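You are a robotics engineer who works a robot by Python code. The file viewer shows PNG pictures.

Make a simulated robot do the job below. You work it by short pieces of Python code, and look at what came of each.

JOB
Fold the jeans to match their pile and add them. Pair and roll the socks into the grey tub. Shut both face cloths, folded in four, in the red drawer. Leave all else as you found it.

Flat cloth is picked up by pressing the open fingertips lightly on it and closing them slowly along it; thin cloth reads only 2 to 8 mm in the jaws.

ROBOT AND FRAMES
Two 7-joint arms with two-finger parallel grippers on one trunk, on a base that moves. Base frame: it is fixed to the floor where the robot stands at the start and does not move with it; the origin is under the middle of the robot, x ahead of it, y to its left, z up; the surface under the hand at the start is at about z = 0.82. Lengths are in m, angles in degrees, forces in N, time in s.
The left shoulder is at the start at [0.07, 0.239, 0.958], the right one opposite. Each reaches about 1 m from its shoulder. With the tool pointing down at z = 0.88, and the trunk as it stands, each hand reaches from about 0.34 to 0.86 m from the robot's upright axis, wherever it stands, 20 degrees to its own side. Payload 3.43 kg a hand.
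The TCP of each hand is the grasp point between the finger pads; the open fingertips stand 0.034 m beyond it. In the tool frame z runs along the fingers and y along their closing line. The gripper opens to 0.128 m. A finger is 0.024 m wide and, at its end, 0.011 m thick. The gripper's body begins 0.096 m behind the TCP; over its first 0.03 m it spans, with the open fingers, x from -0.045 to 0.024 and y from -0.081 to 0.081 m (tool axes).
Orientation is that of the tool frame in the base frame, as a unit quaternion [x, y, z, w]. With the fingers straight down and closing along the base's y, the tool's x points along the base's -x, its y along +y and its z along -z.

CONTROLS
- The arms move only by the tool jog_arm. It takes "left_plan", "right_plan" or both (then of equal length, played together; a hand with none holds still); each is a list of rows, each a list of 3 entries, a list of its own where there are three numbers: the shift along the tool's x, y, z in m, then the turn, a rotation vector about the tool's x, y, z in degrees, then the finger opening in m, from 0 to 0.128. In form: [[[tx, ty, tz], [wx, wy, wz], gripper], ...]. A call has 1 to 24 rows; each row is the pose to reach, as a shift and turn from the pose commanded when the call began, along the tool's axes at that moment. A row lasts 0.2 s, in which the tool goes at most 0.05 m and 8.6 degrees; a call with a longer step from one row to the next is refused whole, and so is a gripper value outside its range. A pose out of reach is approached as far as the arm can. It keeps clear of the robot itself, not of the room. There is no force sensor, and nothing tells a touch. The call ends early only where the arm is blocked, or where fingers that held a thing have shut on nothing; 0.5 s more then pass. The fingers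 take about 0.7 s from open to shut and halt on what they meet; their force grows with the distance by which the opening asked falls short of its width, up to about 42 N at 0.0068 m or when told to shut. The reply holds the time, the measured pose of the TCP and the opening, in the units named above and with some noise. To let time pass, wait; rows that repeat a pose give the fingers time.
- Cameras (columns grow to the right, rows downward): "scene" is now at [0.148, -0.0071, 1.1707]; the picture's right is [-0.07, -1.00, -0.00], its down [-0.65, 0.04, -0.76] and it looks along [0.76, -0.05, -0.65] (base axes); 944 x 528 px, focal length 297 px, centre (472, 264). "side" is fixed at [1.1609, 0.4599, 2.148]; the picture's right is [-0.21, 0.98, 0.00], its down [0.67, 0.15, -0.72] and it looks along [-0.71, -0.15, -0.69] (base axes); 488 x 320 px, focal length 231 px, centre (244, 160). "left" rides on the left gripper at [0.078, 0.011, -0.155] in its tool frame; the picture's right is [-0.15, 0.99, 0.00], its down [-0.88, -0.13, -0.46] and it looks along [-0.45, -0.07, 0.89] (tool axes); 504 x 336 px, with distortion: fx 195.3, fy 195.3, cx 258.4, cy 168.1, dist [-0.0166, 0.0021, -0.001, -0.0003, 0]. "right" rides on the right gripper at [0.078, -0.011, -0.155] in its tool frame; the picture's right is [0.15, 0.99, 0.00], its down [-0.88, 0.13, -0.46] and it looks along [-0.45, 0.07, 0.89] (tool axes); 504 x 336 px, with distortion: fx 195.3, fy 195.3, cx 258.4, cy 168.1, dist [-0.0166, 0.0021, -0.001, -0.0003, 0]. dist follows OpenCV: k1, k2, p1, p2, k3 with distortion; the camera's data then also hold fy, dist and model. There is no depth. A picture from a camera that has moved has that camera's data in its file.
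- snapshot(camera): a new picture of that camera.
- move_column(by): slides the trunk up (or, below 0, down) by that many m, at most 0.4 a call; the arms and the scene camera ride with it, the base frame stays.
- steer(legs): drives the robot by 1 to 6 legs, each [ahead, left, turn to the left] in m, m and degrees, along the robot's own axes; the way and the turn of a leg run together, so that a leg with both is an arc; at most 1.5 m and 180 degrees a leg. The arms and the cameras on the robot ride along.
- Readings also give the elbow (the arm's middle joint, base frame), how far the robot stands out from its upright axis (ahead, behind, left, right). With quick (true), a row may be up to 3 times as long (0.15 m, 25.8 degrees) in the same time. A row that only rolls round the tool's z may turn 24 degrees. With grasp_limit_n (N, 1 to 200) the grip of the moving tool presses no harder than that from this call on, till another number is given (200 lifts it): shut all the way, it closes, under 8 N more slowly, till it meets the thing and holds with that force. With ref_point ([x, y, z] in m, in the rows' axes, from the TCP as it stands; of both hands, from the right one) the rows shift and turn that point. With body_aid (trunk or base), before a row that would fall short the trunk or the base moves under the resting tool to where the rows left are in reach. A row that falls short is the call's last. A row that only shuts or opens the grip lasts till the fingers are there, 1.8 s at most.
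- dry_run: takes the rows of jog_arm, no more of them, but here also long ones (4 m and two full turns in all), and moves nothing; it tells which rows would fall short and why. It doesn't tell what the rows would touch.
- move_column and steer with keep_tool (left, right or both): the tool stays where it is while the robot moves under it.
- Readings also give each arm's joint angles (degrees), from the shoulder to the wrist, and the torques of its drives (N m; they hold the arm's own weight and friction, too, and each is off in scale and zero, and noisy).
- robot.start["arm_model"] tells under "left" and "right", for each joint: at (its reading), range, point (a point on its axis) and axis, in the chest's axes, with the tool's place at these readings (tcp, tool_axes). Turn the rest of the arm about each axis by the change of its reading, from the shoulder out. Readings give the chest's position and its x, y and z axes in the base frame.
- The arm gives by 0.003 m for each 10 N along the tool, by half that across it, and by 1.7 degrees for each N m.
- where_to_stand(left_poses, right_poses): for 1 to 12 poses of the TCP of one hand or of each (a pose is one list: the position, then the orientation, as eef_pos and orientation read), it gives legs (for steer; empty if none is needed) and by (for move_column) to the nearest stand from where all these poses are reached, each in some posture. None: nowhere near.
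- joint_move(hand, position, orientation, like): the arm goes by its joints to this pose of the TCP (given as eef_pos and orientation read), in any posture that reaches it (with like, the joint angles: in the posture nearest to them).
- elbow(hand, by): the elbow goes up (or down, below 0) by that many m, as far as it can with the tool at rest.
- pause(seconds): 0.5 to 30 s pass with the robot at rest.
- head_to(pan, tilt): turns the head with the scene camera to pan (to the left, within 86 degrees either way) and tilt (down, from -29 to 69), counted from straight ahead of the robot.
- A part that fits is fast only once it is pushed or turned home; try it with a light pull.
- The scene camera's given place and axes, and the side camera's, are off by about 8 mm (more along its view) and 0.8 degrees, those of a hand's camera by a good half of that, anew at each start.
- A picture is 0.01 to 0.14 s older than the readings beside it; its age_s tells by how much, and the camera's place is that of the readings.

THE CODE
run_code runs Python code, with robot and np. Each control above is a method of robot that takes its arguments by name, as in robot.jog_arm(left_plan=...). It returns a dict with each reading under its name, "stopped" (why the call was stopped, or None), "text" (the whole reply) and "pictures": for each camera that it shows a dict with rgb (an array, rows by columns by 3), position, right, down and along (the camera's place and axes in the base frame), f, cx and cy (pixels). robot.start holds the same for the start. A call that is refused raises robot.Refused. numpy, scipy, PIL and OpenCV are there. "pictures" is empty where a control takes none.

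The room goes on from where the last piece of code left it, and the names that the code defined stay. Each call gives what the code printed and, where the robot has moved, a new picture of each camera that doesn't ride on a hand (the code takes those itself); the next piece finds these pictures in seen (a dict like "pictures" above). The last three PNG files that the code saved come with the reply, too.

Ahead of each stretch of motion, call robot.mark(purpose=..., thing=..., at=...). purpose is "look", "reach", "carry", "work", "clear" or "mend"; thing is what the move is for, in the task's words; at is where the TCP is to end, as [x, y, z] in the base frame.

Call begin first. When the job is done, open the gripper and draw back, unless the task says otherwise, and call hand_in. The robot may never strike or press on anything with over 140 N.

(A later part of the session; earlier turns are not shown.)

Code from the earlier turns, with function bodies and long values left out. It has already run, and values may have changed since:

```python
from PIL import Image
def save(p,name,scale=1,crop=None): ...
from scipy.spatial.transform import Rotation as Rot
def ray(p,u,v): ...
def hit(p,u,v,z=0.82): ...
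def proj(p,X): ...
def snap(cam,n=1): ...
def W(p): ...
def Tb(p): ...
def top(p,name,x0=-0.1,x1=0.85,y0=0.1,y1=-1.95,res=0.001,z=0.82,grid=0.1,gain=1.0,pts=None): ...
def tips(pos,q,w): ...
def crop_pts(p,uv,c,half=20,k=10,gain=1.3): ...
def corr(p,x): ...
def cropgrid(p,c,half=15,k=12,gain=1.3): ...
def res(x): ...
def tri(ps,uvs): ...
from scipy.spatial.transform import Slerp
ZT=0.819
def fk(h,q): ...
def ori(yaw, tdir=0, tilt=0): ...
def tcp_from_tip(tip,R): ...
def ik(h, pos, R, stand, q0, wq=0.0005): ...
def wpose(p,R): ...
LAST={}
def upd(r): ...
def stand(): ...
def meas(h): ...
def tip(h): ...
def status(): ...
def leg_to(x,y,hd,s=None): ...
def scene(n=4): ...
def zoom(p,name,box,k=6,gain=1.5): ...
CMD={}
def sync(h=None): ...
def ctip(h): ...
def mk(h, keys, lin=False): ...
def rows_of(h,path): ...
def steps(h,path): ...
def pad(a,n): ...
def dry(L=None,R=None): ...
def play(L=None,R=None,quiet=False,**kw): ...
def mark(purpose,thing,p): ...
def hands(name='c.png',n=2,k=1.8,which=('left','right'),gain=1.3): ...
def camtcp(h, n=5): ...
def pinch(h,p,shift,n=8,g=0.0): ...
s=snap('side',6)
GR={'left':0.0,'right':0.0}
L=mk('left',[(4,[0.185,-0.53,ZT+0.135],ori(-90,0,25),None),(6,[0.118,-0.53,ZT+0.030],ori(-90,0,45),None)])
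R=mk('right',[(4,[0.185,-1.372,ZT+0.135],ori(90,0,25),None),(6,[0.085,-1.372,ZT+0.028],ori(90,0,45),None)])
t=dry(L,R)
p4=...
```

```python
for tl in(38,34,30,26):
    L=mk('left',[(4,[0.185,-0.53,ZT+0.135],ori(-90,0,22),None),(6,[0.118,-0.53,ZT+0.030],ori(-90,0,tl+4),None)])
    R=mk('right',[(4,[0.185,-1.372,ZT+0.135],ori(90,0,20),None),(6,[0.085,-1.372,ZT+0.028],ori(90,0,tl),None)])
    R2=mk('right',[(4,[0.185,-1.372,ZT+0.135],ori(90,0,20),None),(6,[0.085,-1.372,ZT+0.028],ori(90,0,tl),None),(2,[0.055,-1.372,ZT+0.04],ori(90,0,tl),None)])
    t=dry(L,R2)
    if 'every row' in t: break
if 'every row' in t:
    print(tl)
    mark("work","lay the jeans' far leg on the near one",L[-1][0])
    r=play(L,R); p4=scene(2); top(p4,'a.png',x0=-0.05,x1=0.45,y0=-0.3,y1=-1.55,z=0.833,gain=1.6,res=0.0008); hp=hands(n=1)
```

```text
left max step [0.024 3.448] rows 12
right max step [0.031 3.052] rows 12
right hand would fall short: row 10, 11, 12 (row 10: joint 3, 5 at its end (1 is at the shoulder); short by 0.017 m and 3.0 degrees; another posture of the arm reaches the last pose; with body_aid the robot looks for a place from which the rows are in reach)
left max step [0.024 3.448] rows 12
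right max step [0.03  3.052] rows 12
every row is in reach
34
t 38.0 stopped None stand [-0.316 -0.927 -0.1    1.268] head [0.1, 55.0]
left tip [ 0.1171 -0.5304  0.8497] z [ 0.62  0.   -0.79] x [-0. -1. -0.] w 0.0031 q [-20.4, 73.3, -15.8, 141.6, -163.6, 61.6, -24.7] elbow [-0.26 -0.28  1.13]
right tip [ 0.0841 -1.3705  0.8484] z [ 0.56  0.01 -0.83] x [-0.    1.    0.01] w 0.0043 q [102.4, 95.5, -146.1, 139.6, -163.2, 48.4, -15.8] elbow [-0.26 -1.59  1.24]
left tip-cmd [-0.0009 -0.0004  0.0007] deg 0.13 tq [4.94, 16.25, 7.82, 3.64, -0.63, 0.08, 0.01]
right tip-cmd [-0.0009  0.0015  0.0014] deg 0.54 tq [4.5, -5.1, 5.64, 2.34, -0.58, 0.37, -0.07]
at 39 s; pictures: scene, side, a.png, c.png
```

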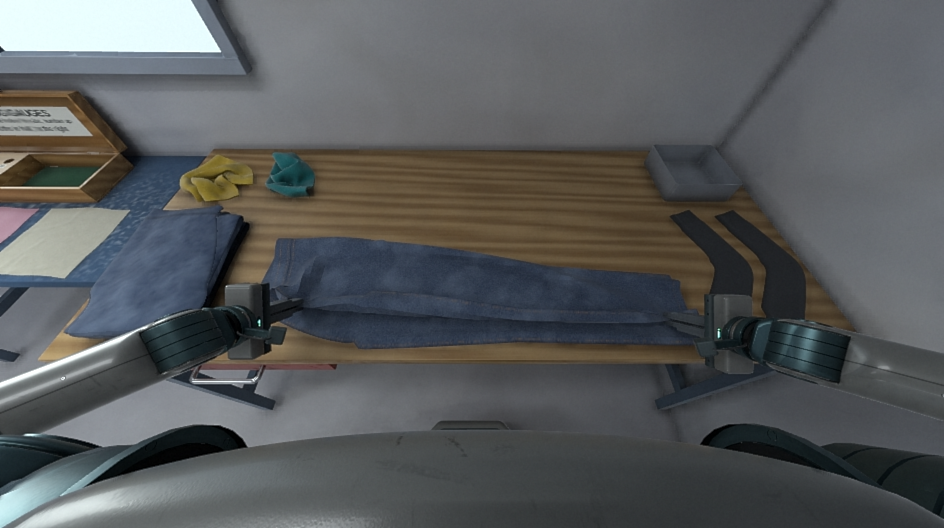

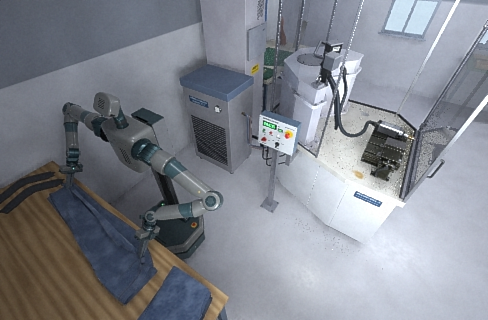

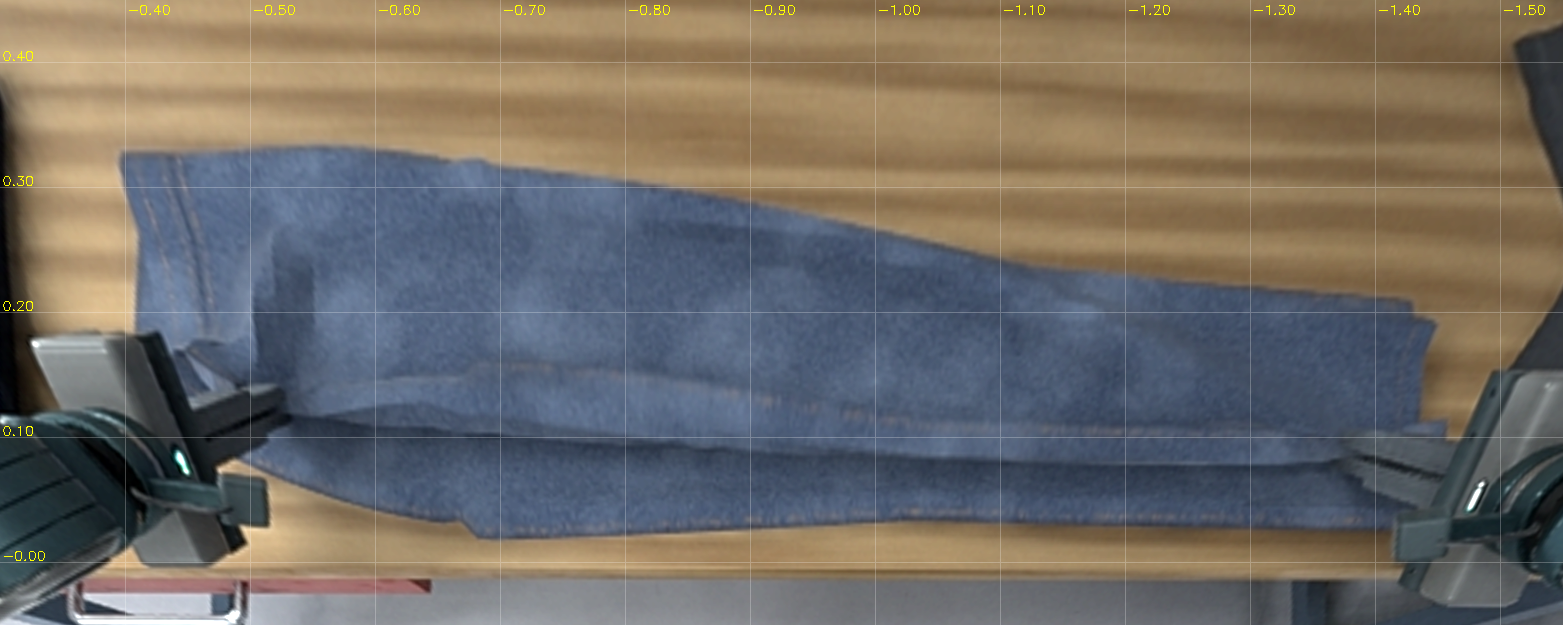

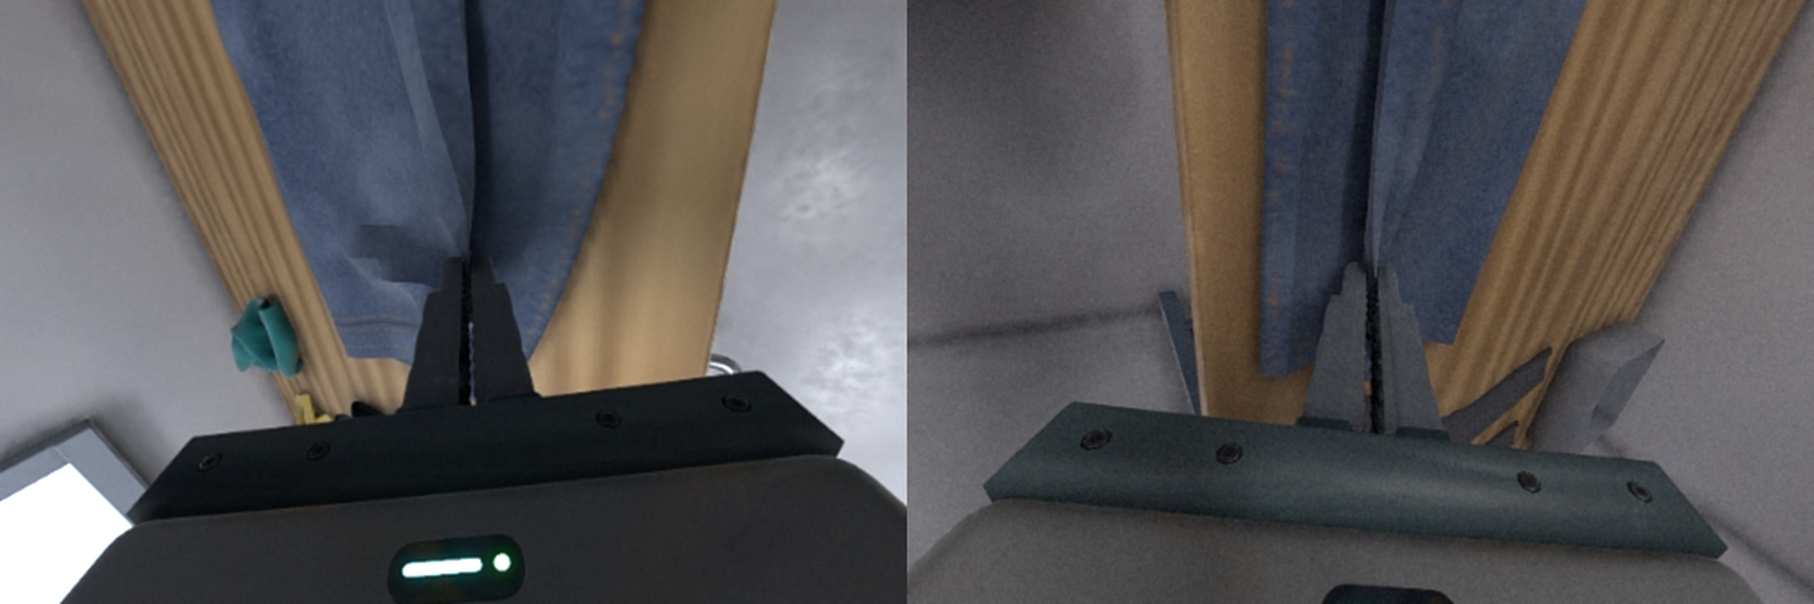

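```python
pL=ctip('left'); pR=ctip('right')
L=mk('left',[(1,pL+[-0.008,0.003,-0.002],None,0.0),(2,pL+[-0.012,0.003,0.002],None,0.03),(3,pL+[-0.045,0.003,0.02],ori(-90,0,25),0.03),(4,pL+[-0.03,0.0,0.13],ori(-90,0,0),0.05)])
R=mk('right',[(1,pR+[0.002,0.004,-0.002],None,0.0),(2,pR+[0,0.004,0.002],None,0.03),(3,pR+[-0.04,0.004,0.02],ori(90,0,22),0.03),(4,pR+[0.0,0.0,0.13],ori(90,0,0),0.05)])
t=dry(L,R)
if 'every row' in t:
    mark("clear","the jeans' far leg",L[-1][0])
    r=play(L,R); p4=scene(4); top(p4,'a.png',x0=-0.05,x1=0.45,y0=-0.3,y1=-1.55,z=0.833,gain=1.6,res=0.0008); hp=hands(n=1)
```

```text
left max step [0.04 6.25] rows 10
right max step [0.044 5.5  ] rows 10
left hand would fall short: row 5, 6, 7 (row 5: joint 4 at its end (1 is at the shoulder); short by 0.012 m and 3.0 degrees; another posture of the arm reaches the last pose; with body_aid the robot looks for a place from which the rows are in reach)
at 39 s; pictures: scene, side
```

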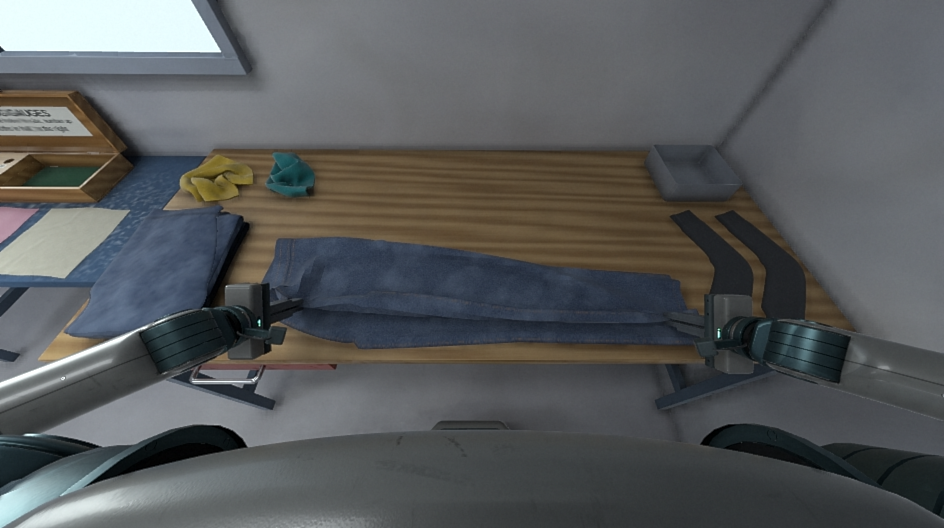

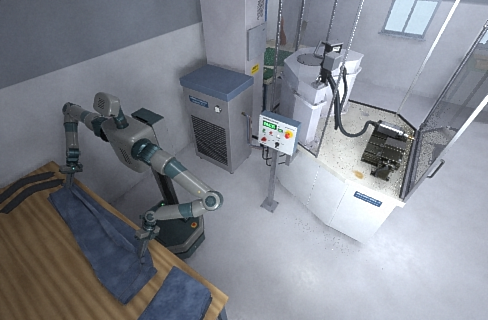

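```python
L=mk('left',[(1,pL+[-0.008,0.003,-0.002],ori(-90,0,35),0.0),(2,pL+[-0.012,0.003,0.002],ori(-90,0,31),0.03),(3,pL+[-0.05,0.003,0.014],ori(-90,0,14),0.03),(4,pL+[-0.01,0.0,0.13],ori(-90,0,0),0.05)])
R=mk('right',[(1,pR+[0.002,0.004,-0.002],None,0.0),(2,pR+[0,0.004,0.002],ori(90,0,30),0.03),(3,pR+[-0.04,0.004,0.014],ori(90,0,14),0.03),(4,pR+[0.01,0.0,0.13],ori(90,0,0),0.05)])
t=dry(L,R)
if 'every row' in t:
    mark("clear","the jeans' far leg",L[-1][0])
    r=play(L,R); p4=scene(4); top(p4,'a.png',x0=-0.05,x1=0.45,y0=-0.3,y1=-1.55,z=0.833,gain=1.6,res=0.0008); hp=hands(n=1)
```

```text
left max step [0.046 5.667] rows 10
right max step [0.048 5.333] rows 10
every row is in reach
t 42.3 stopped None stand [-0.316 -0.927  0.     1.268] head [0.1, 55.0]
left tip [ 0.1078 -0.5299  0.9786] z [ 0.  0. -1.] x [-0. -1.  0.] w 0.0503 q [33.9, 64.5, -23.8, 130.8, -98.5, 112.9, -38.5] elbow [-0.11 -0.31  1.12]
right tip [ 0.0951 -1.3729  0.9765] z [ 0.  0. -1.] x [-0.  1.  0.] w 0.0503 q [104.8, 83.4, -109.8, 128.8, -92.0, 84.8, -44.9] elbow [-0.17 -1.59  1.28]
left tip-cmd [-0.0002  0.0001 -0.0004] deg 0.0 tq [12.17, 13.55, 8.86, 0.78, -0.12, -0.09, 0.05]
right tip-cmd [ 0.0001 -0.0009 -0.0005] deg 0.15 tq [9.56, -6.31, 7.62, -0.12, -0.17, -0.11, -0.02]
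at 42 s; pictures: scene, side, a.png, c.png
```

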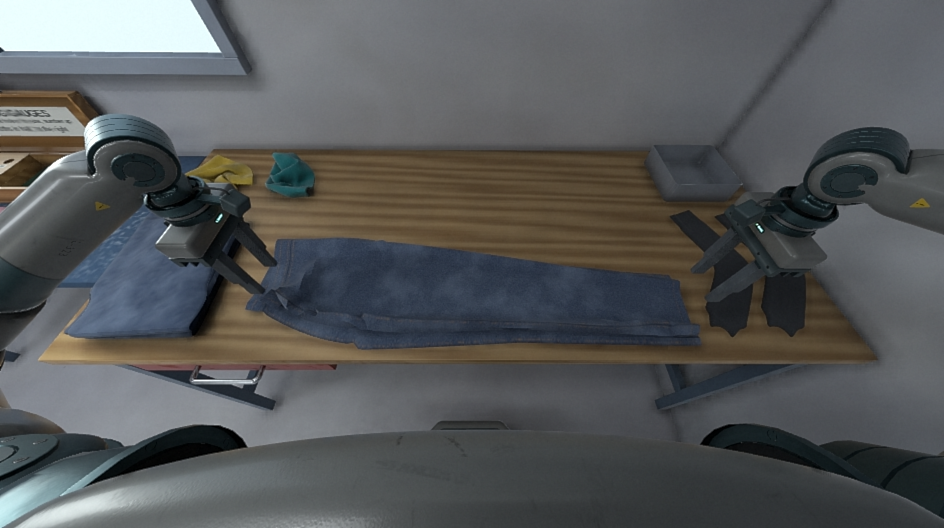

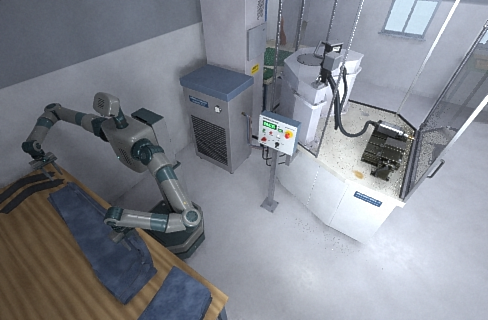

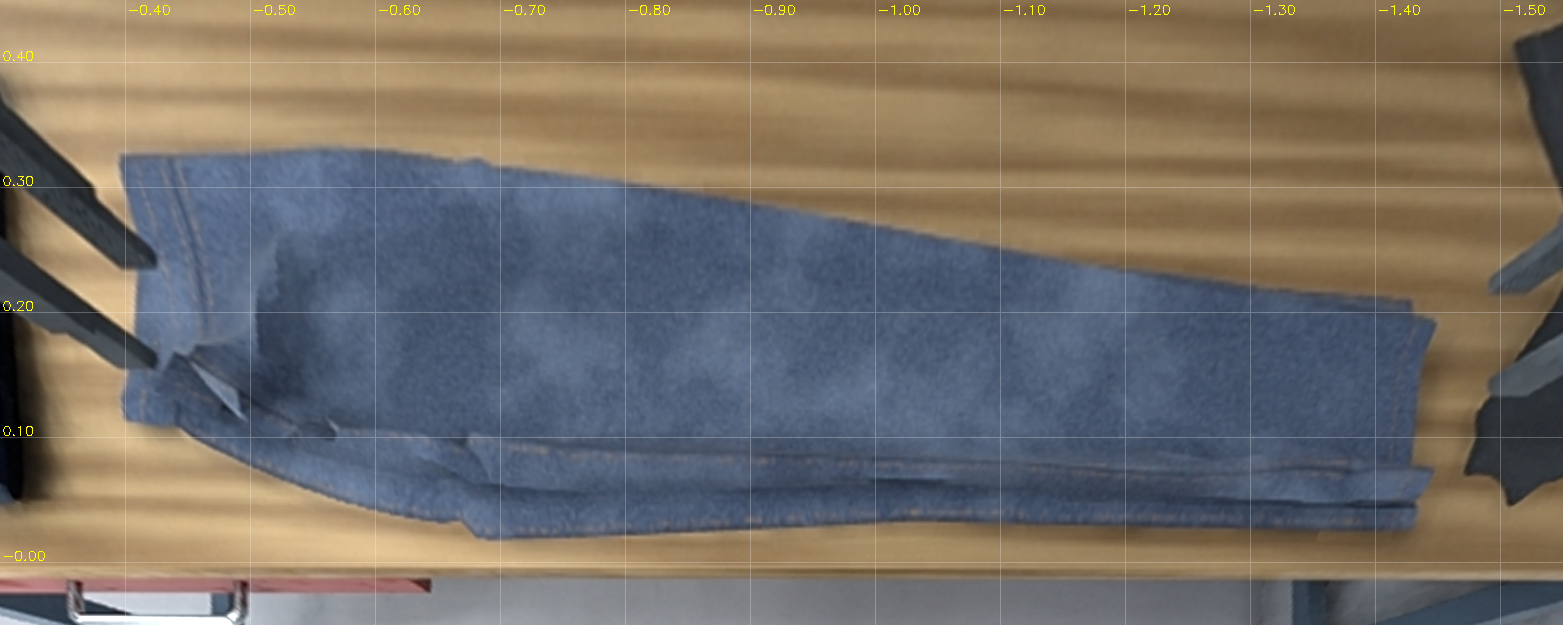

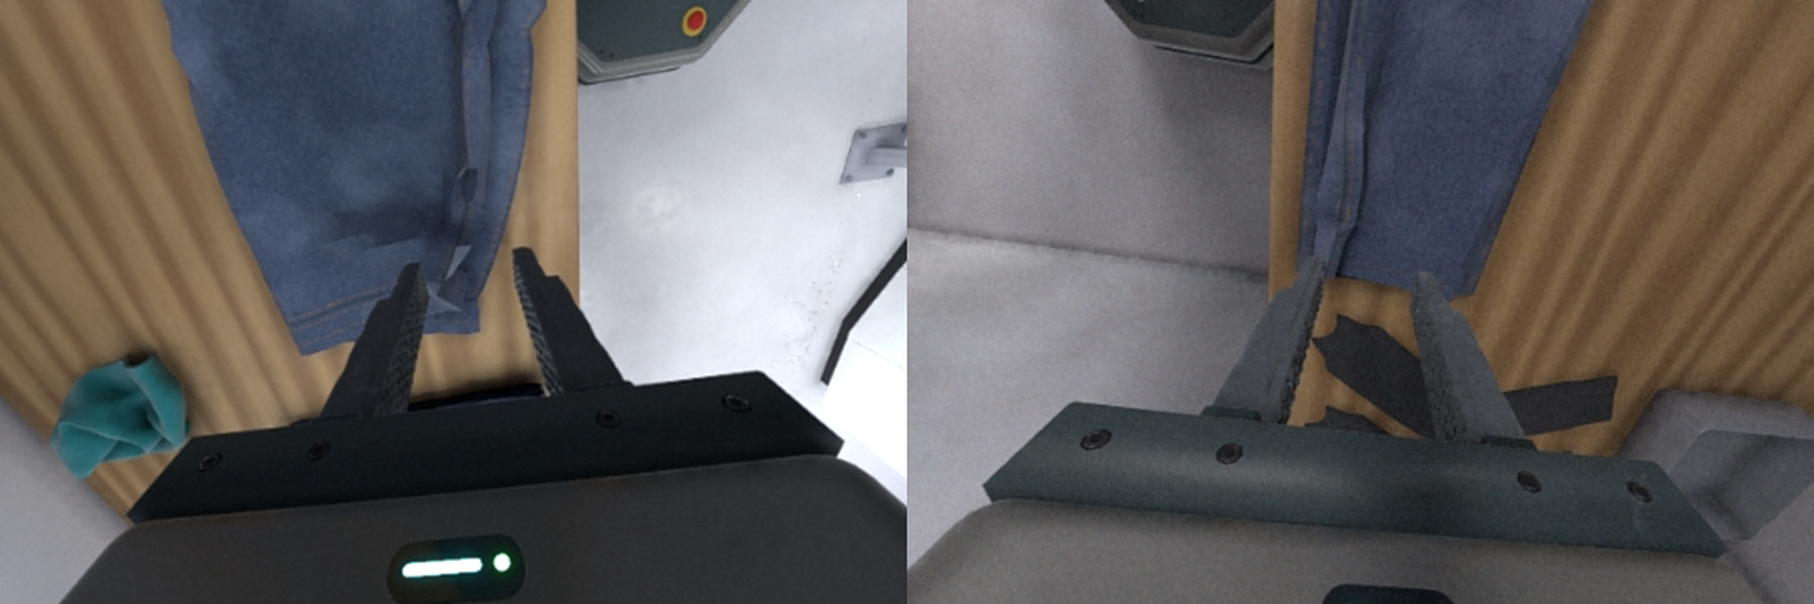

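```python
p4=scene(10); zoom(p4,'a.png',(235,225,455,360),7,2.0)
hp={h:snap(h,8) for h in('left','right')}
a=zoom(hp['left'],None,(120,0,330,210),4.4,1.9); b=zoom(hp['right'],None,(170,0,380,210),4.4,2.2)
Image.fromarray(np.hstack([a,b])).save('c.png')
s=snap('side',10); zoom(s,'b.png',(40,170,170,310),8,1.7)
```

```text
at 42 s; pictures: a.png, c.png, b.png
```

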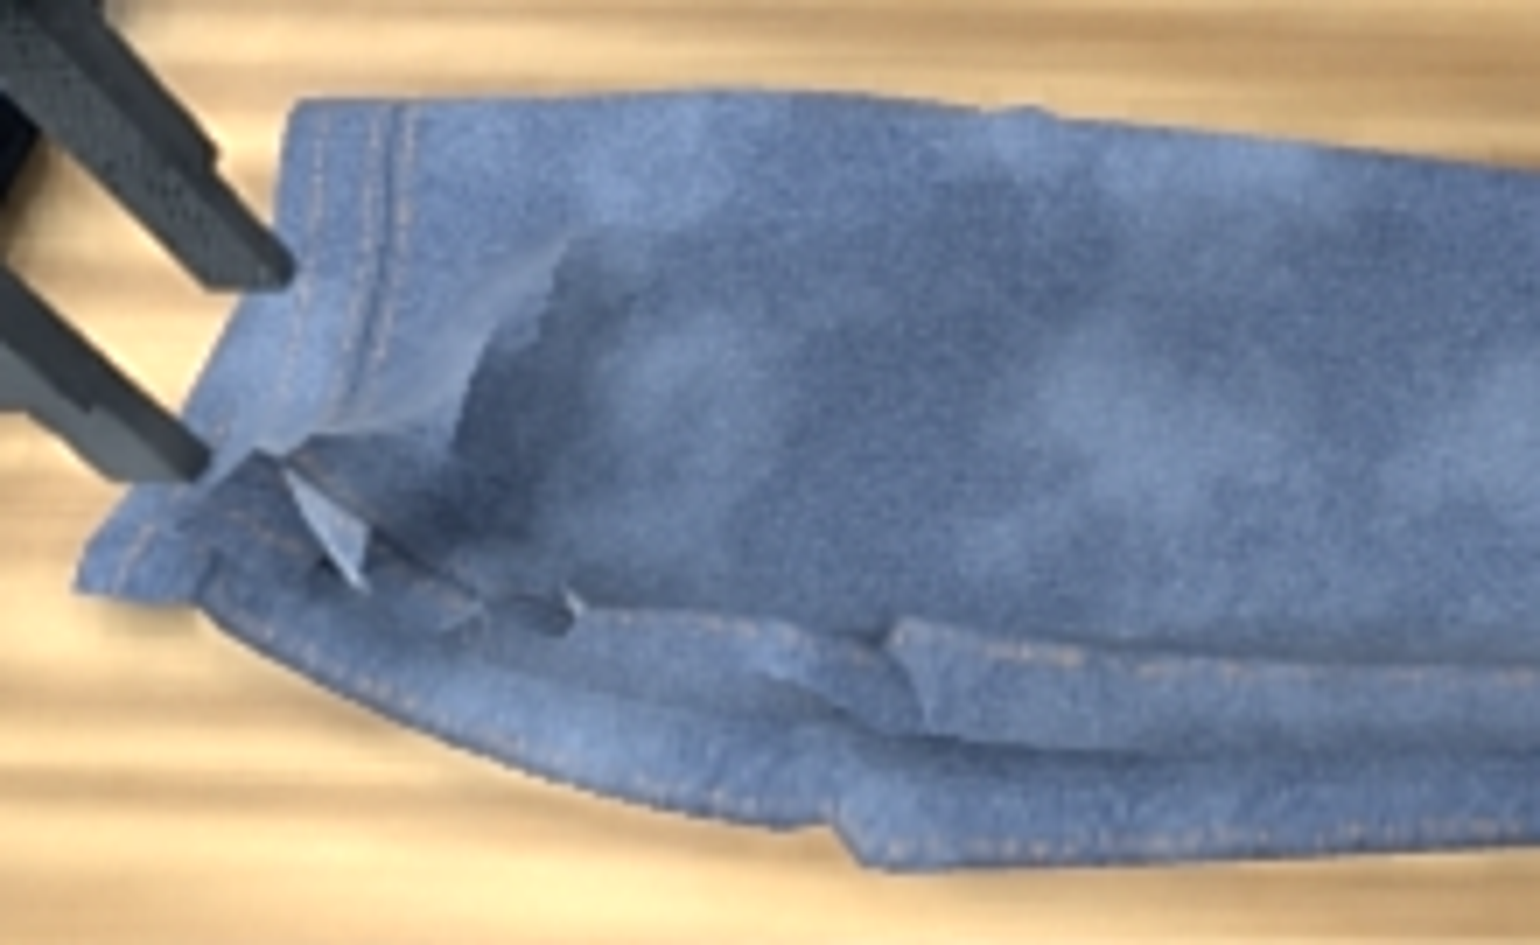

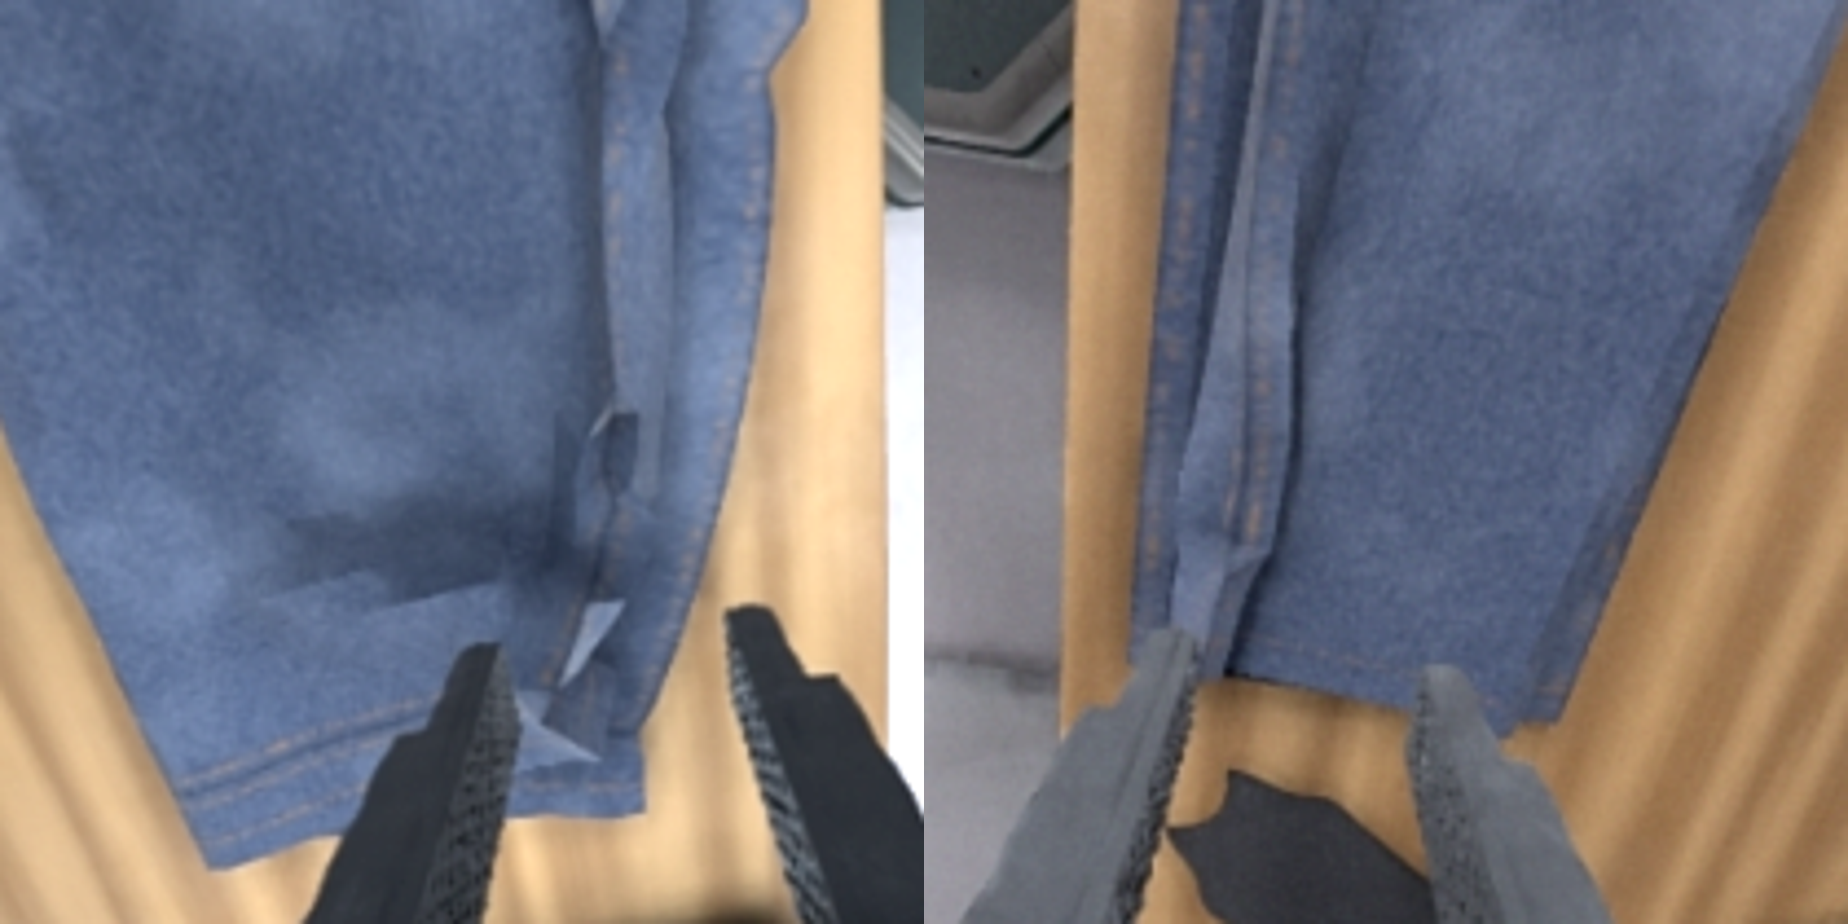

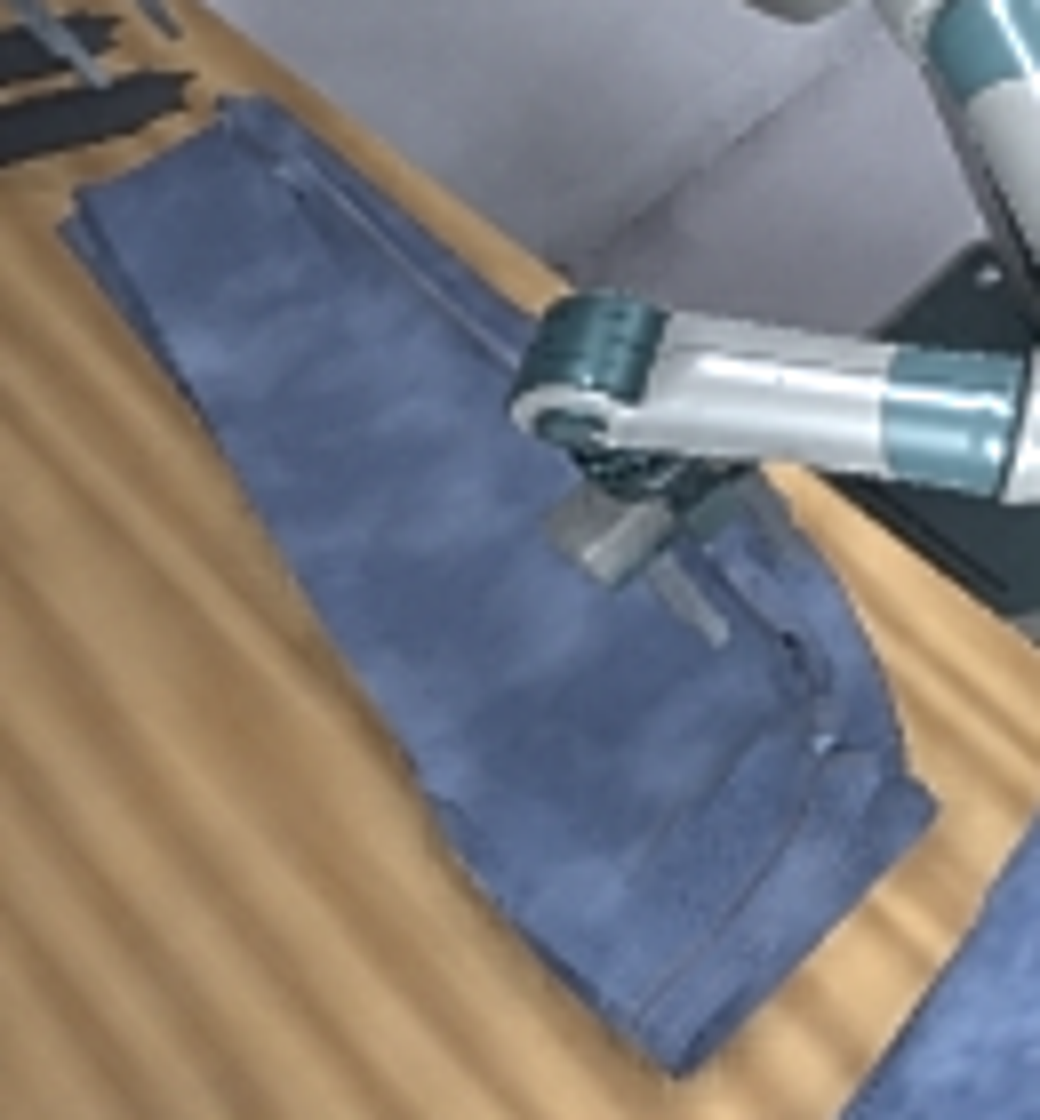

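```python
def tt(ps,uvs):
    X,e=tri(ps,uvs); print(Tb(X),e); return Tb(X)
Lp=lambda x,y:(120+x/4.4,y/4.4); Sp=lambda x,y:(235+x/7,225+y/7)
tt([hp['left'],p4],[Lp(210,870),Sp(293,100)])
tt([hp['left'],p4],[Lp(645,812),Sp(78,592)])
tt([hp['left'],p4],[Lp(622,602),Sp(365,590)])
tt([hp['left'],p4],[Lp(560,685),Sp(283,468)])
tt([hp['left'],p4],[Lp(612,412),Sp(580,612)])
tt([hp['left'],p4],[Lp(604,48),Sp(890,640)])
tt([hp['left'],p4],[Lp(772,70),Sp(835,812)])
tt([hp['left'],p4],[Lp(598,760),Sp(195,492)])
zoom(p4,'a.png',(440,240,720,360),6,2.0)
top(hp['left'],'b.png',x0=-0.02,x1=0.36,y0=-0.35,y1=-0.85,z=0.838,res=0.0005,gain=1.8,grid=0.05)
```

```text
[ 0.3108 -0.4062  0.8469] [0.0021, 0.0021]
[ 0.1101 -0.4038  0.8373] [0.0024, 0.0024]
[ 0.1067 -0.5037  0.8446] [0.0017, 0.0017]
[ 0.1318 -0.4875  0.881 ] [0.0013, 0.0013]
[ 0.1009 -0.5728  0.839 ] [0.0021, 0.0021]
[ 0.0888 -0.677   0.8416] [0.0027, 0.0027]
[ 0.0362 -0.6666  0.8288] [0.0028, 0.0028]
[ 0.1243 -0.4569  0.8779] [0.0046, 0.0046]
at 42 s; pictures: a.png, b.png
```

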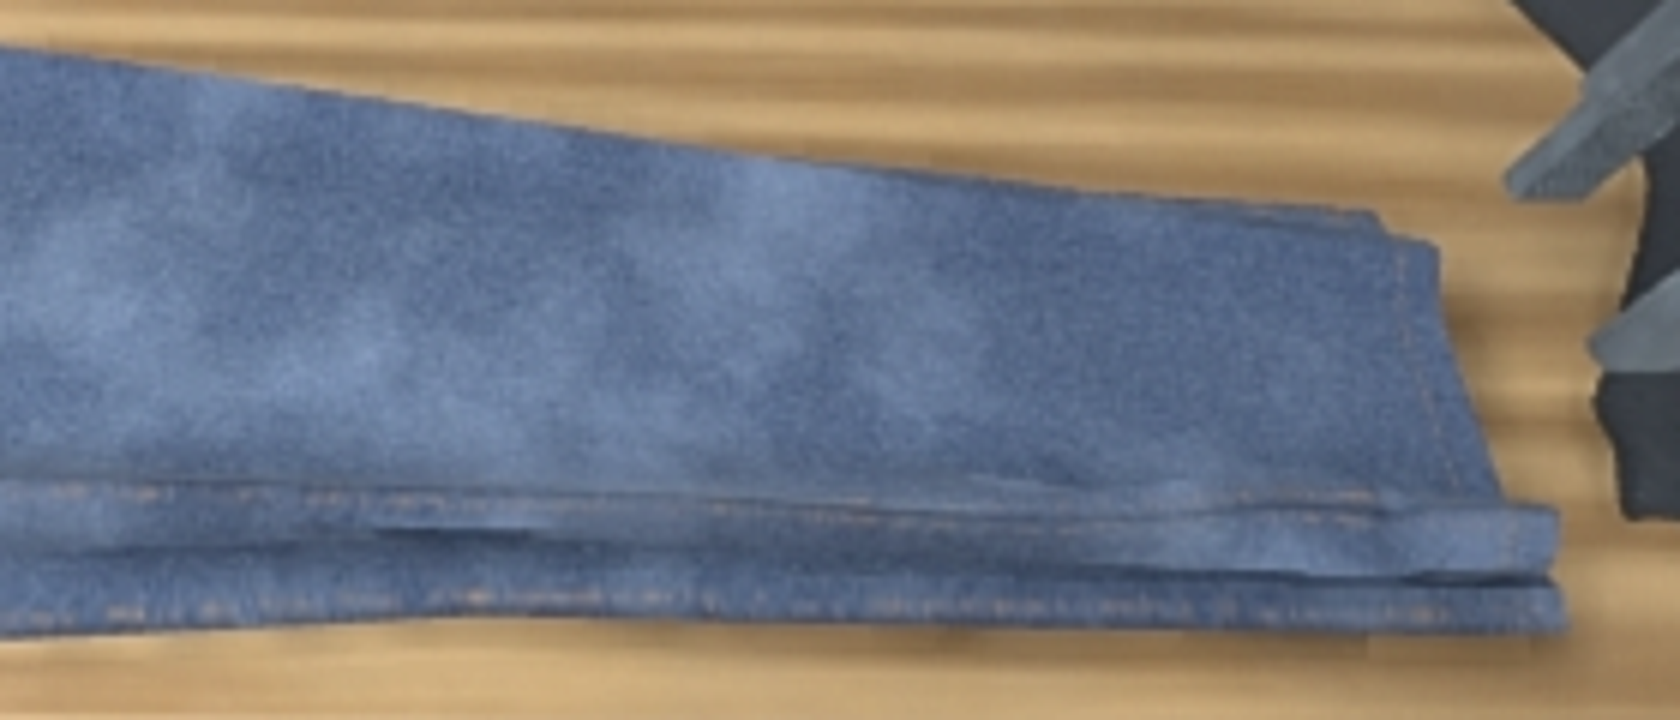

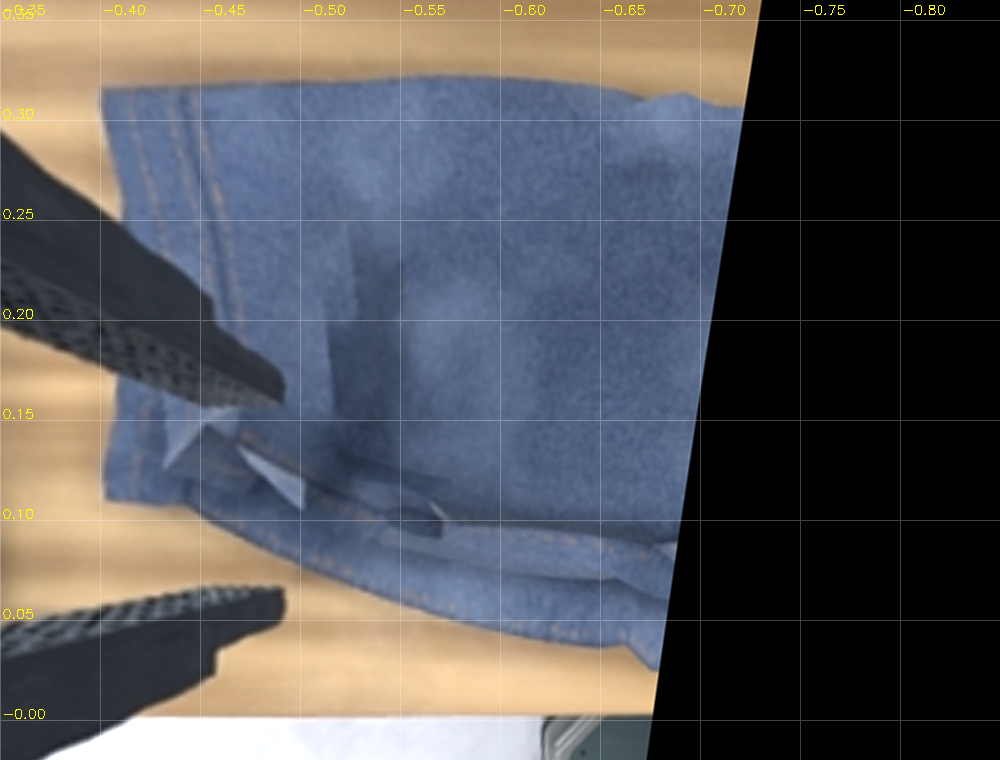

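```python
sync(); zb=0.8335
L=mk('left',[(7,[0.135,-0.77,zb+0.025],ori(-120),0.0),(2,[0.125,-0.78,zb],None,None),(5,[0.03,-0.78,zb-0.001],None,None)])
R=mk('right',[(7,[0.125,-1.10,zb+0.025],ori(120),0.0),(2,[0.115,-1.09,zb],None,None),(5,[0.03,-1.09,zb-0.001],None,None)])
t=dry(L,R)
if 'every row' in t:
    mark("mend","brush the jeans' turned-back seam flat",L[-1][0])
    r=play(L,R); p4=scene(3); top(p4,'a.png',x0=-0.05,x1=0.45,y0=-0.3,y1=-1.55,z=0.833,gain=1.8,res=0.0008); hp=hands(n=2,gain=1.6)
```

```text
left max step [0.059 4.285] rows 14
right max step [0.066 4.273] rows 14
every row is in reach
Traceback (most recent call last):
  File "code24", line 8, in <module>
    r=play(L,R); p4=scene(3); top(p4,'a.png',x0=-0.05,x1=0.45,y0=-0.3,y1=-1.55,z=0.833,gain=1.8,res=0.0008); hp=hands(n=2,gain=1.6)
  File "code11", line 36, in play
    r=upd(robot.jog_arm(**{h+'_plan':rows_of(h,pa[i:i+m]) for h,pa in pas.items()},**kw))
          ~~~~~~~~~~~~~^^^^^^^^^^^^^^^^^^^^^^^^^^^^^^^^^^^^^^^^^^^^^^^^^^^^^^^^^^^^^^^^^
Refused: row 1 steps farther than a row can; nothing moved
at 42 s; pictures: scene, side
```

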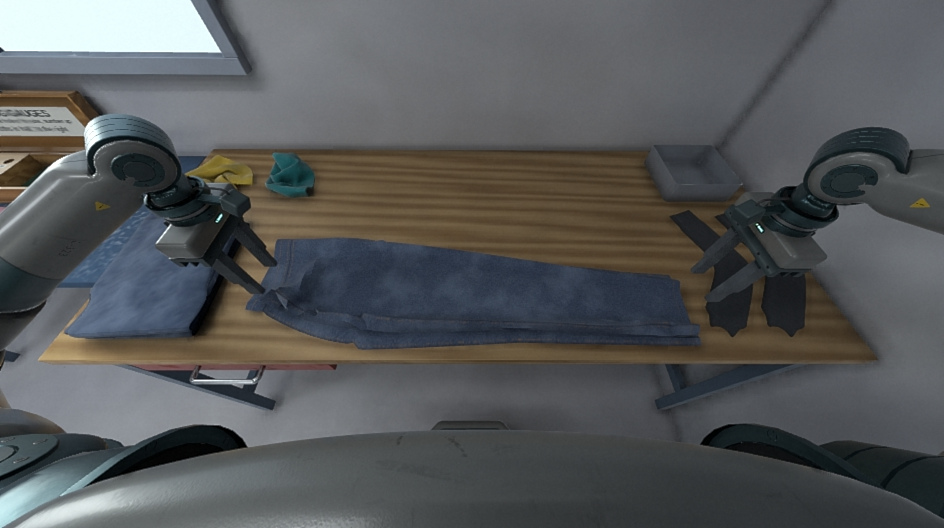

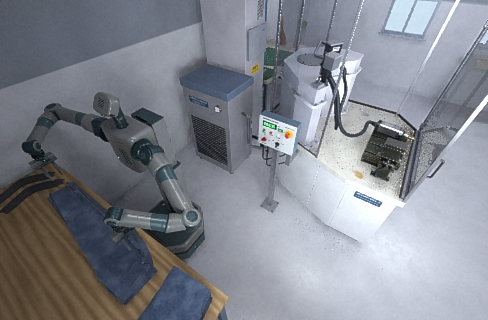

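```python
def retime(pas,vmax=0.046,wmax=8.0):
    n=len(next(iter(pas.values()))); cost=np.ones(n)
    full={h:[(CMD[h][0],CMD[h][1],GR[h])]+pa for h,pa in pas.items()}
    for h,f in full.items():
        for i in range(n):
            cost[i]=max(cost[i],np.linalg.norm(f[i+1][0]-f[i][0])/vmax,np.degrees((f[i][1].inv()*f[i+1][1]).magnitude())/wmax)
    if cost.max()<=1.0: return pas
    # stretch only the runs of rows that are too long
    ts=[];i=0
    while i<n:
        if cost[i]<=1: ts.append(i+1);i+=1;continue
        j=i
        while j<n and cost[j]>1: j+=1
        c=np.concatenate([[0],np.cumsum(cost[i:j])]); m=int(np.ceil(c[-1]))
        ts+=list(np.interp(np.linspace(0,c[-1],m+1)[1:],c,np.arange(i,j+1))); i=j
    ts=np.array(ts,float); out={}
    for h,f in full.items():
        P=np.array([x[0] for x in f]); k=np.arange(n+1); RR=Slerp(k,Rot.concatenate([x[1] for x in f]))(np.clip(ts,0,n)); G=np.interp(ts,k,[x[2] for x in f])
        PP=np.stack([np.interp(ts,k,P[:,i]) for i in range(3)],1); out[h]=[(PP[i],RR[i],float(G[i])) for i in range(len(ts))]
    return out
def play(L=None,R=None,quiet=False,vmax=0.046,wmax=8.0,**kw):
    n=max(len(x) for x in(L,R) if x); pas=retime({h:pad(pa,n) for h,pa in(('left',L),('right',R)) if pa},vmax,wmax)
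    n=len(next(iter(pas.values()))); nc=int(np.ceil(n/24)); m=int(np.ceil(n/nc))
    for i in range(0,n,m):
        r=upd(robot.jog_arm(**{h+'_plan':rows_of(h,pa[i:i+m]) for h,pa in pas.items()},**kw))
        for h,pa in pas.items(): CMD[h]=pa[i:i+m][-1][:2]; GR[h]=pa[i:i+m][-1][2]
        if r['stopped']:
            print('STOPPED',r['stopped'])
            for h in pas: sync(h)
            break
    if not quiet:
        status()
        for h in pas: print(h,'tip-cmd',(tip(h)-ctip(h)),'deg',round(np.degrees((meas(h)[1]*CMD[h][1].inv()).magnitude()),2),'tq',LAST[h+'_joint torques'])
    return r
mark("mend","brush the jeans' turned-back seam flat",L[-1][0])
r=play(L,R); p4=scene(3); top(p4,'a.png',x0=-0.05,x1=0.45,y0=-0.3,y1=-1.55,z=0.833,gain=1.8,res=0.0008); hp=hands(n=2,gain=1.6)
```

```text
t 46.6 stopped None stand [-0.316 -0.927  0.     1.267] head [0.1, 55.0]
left tip [ 0.029  -0.7797  0.8328] z [-0.  0. -1.] x [-0.5  -0.87 -0.  ] w 0.0 q [51.9, 38.3, -81.4, 140.4, -121.6, 102.0, -23.6] elbow [ 0.03 -0.45  1.05]
right tip [ 0.0293 -1.0893  0.8323] z [ 0.  0. -1.] x [-0.5   0.87  0.  ] w 0.0 q [81.4, 37.7, -116.7, 141.1, -120.1, 76.2, -10.9] elbow [ 0.1 -1.4  1.2]
left tip-cmd [-0.001   0.0003  0.0003] deg 0.18 tq [15.89, 3.64, 7.87, 3.65, 0.08, 0.11, 0.06]
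right tip-cmd [-0.0007  0.0007 -0.0002] deg 0.29 tq [16.66, 0.41, 6.18, 3.53, -0.15, 0.02, -0.05]
at 47 s; pictures: scene, side, a.png, c.png
```

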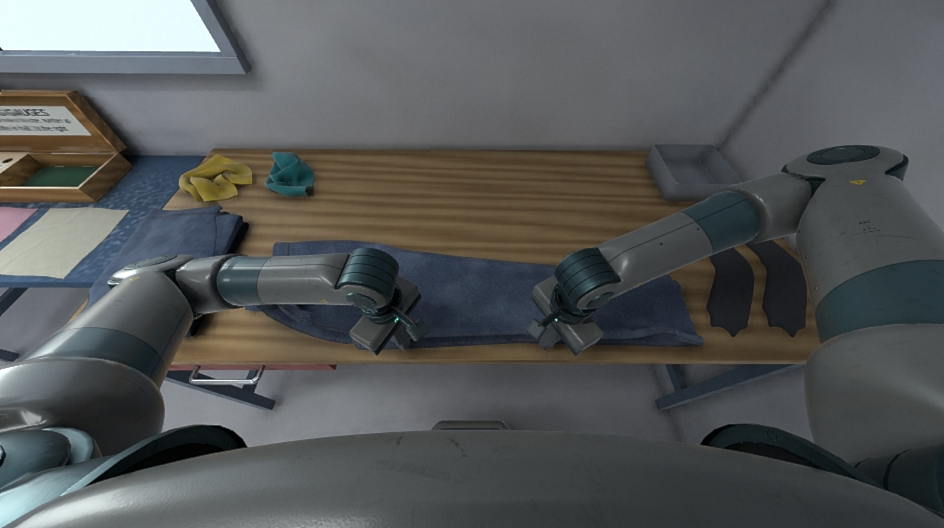

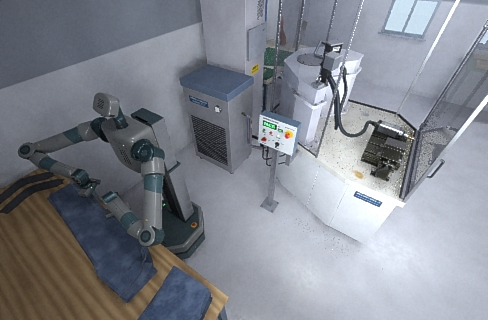

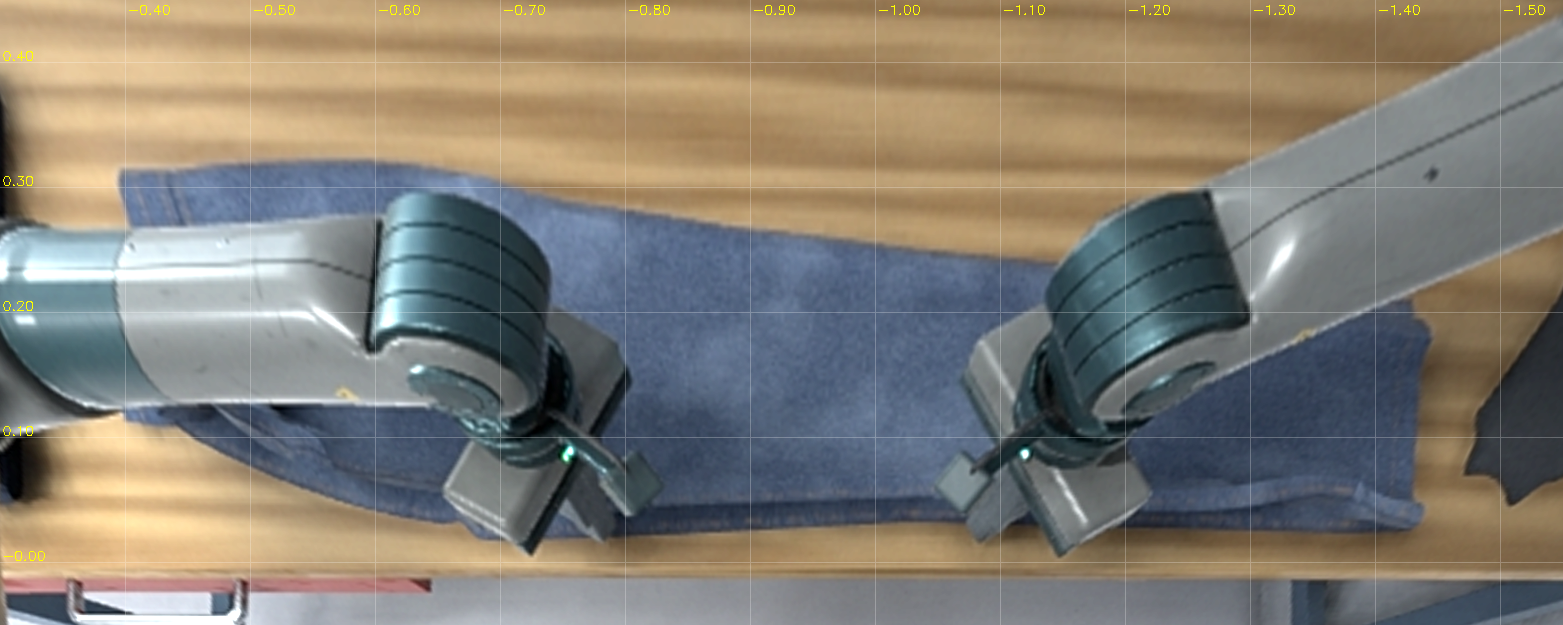

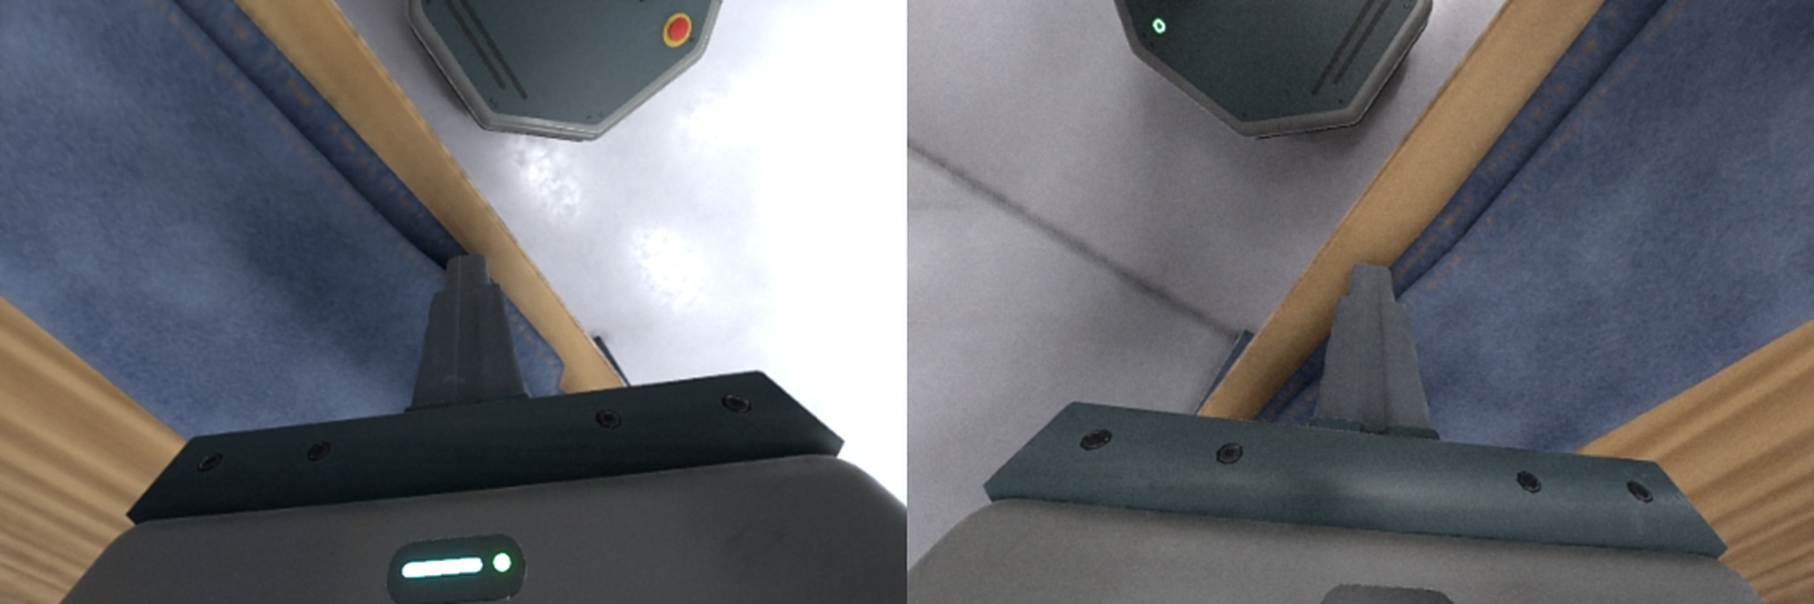

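```python
L=mk('left',[(2,[0.035,-0.77,zb+0.03],None,None),(7,[0.17,-0.585,zb+0.04],ori(-100),None)])
R=mk('right',[(2,[0.035,-1.10,zb+0.03],None,None),(6,[0.10,-1.33,zb+0.025],ori(110),None),(2,[0.092,-1.35,zb+0.001],None,None),(4,[0.022,-1.365,zb+0.001],None,None),(3,[0.04,-1.38,zb+0.09],None,None)])
t=dry(L,R)
if 'every row' in t:
    mark("mend","brush the jeans' turned-back seam flat",R[-1][0])
    r=play(L,R); p4=scene(5); top(p4,'a.png',x0=-0.05,x1=0.45,y0=-0.3,y1=-1.55,z=0.833,gain=1.8,res=0.0008); hp=hands(n=4,gain=1.6); zoom(p4,'b.png',(235,225,455,360),7,2.0)
```

```text
left max step [0.051 2.857] rows 17
right max step [0.053 1.667] rows 17
every row is in reach
t 51.0 stopped None stand [-0.316 -0.927  0.     1.268] head [0.1, 55.0]
left tip [ 0.1693 -0.5849  0.8743] z [ 0.  0. -1.] x [-0.18 -0.98  0.  ] w 0.0 q [60.5, 62.3, -73.2, 120.4, -106.5, 88.3, -43.9] elbow [-0.05 -0.32  1.16]
right tip [ 0.0389 -1.3796  0.9234] z [ 0.  0. -1.] x [-0.34  0.94  0.  ] w 0.0 q [96.6, 90.2, -111.0, 135.2, -100.5, 79.7, -64.0] elbow [-0.22 -1.59  1.26]
left tip-cmd [-0.0007  0.0001  0.0008] deg 0.09 tq [16.56, 7.36, 10.0, 1.49, -0.02, 0.02, 0.07]
right tip-cmd [-0.0011  0.0004 -0.0001] deg 0.16 tq [7.42, -3.34, 7.91, 1.23, -0.14, 0.11, 0.02]
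at 51 s; pictures: scene, side, a.png, c.png, b.png
```

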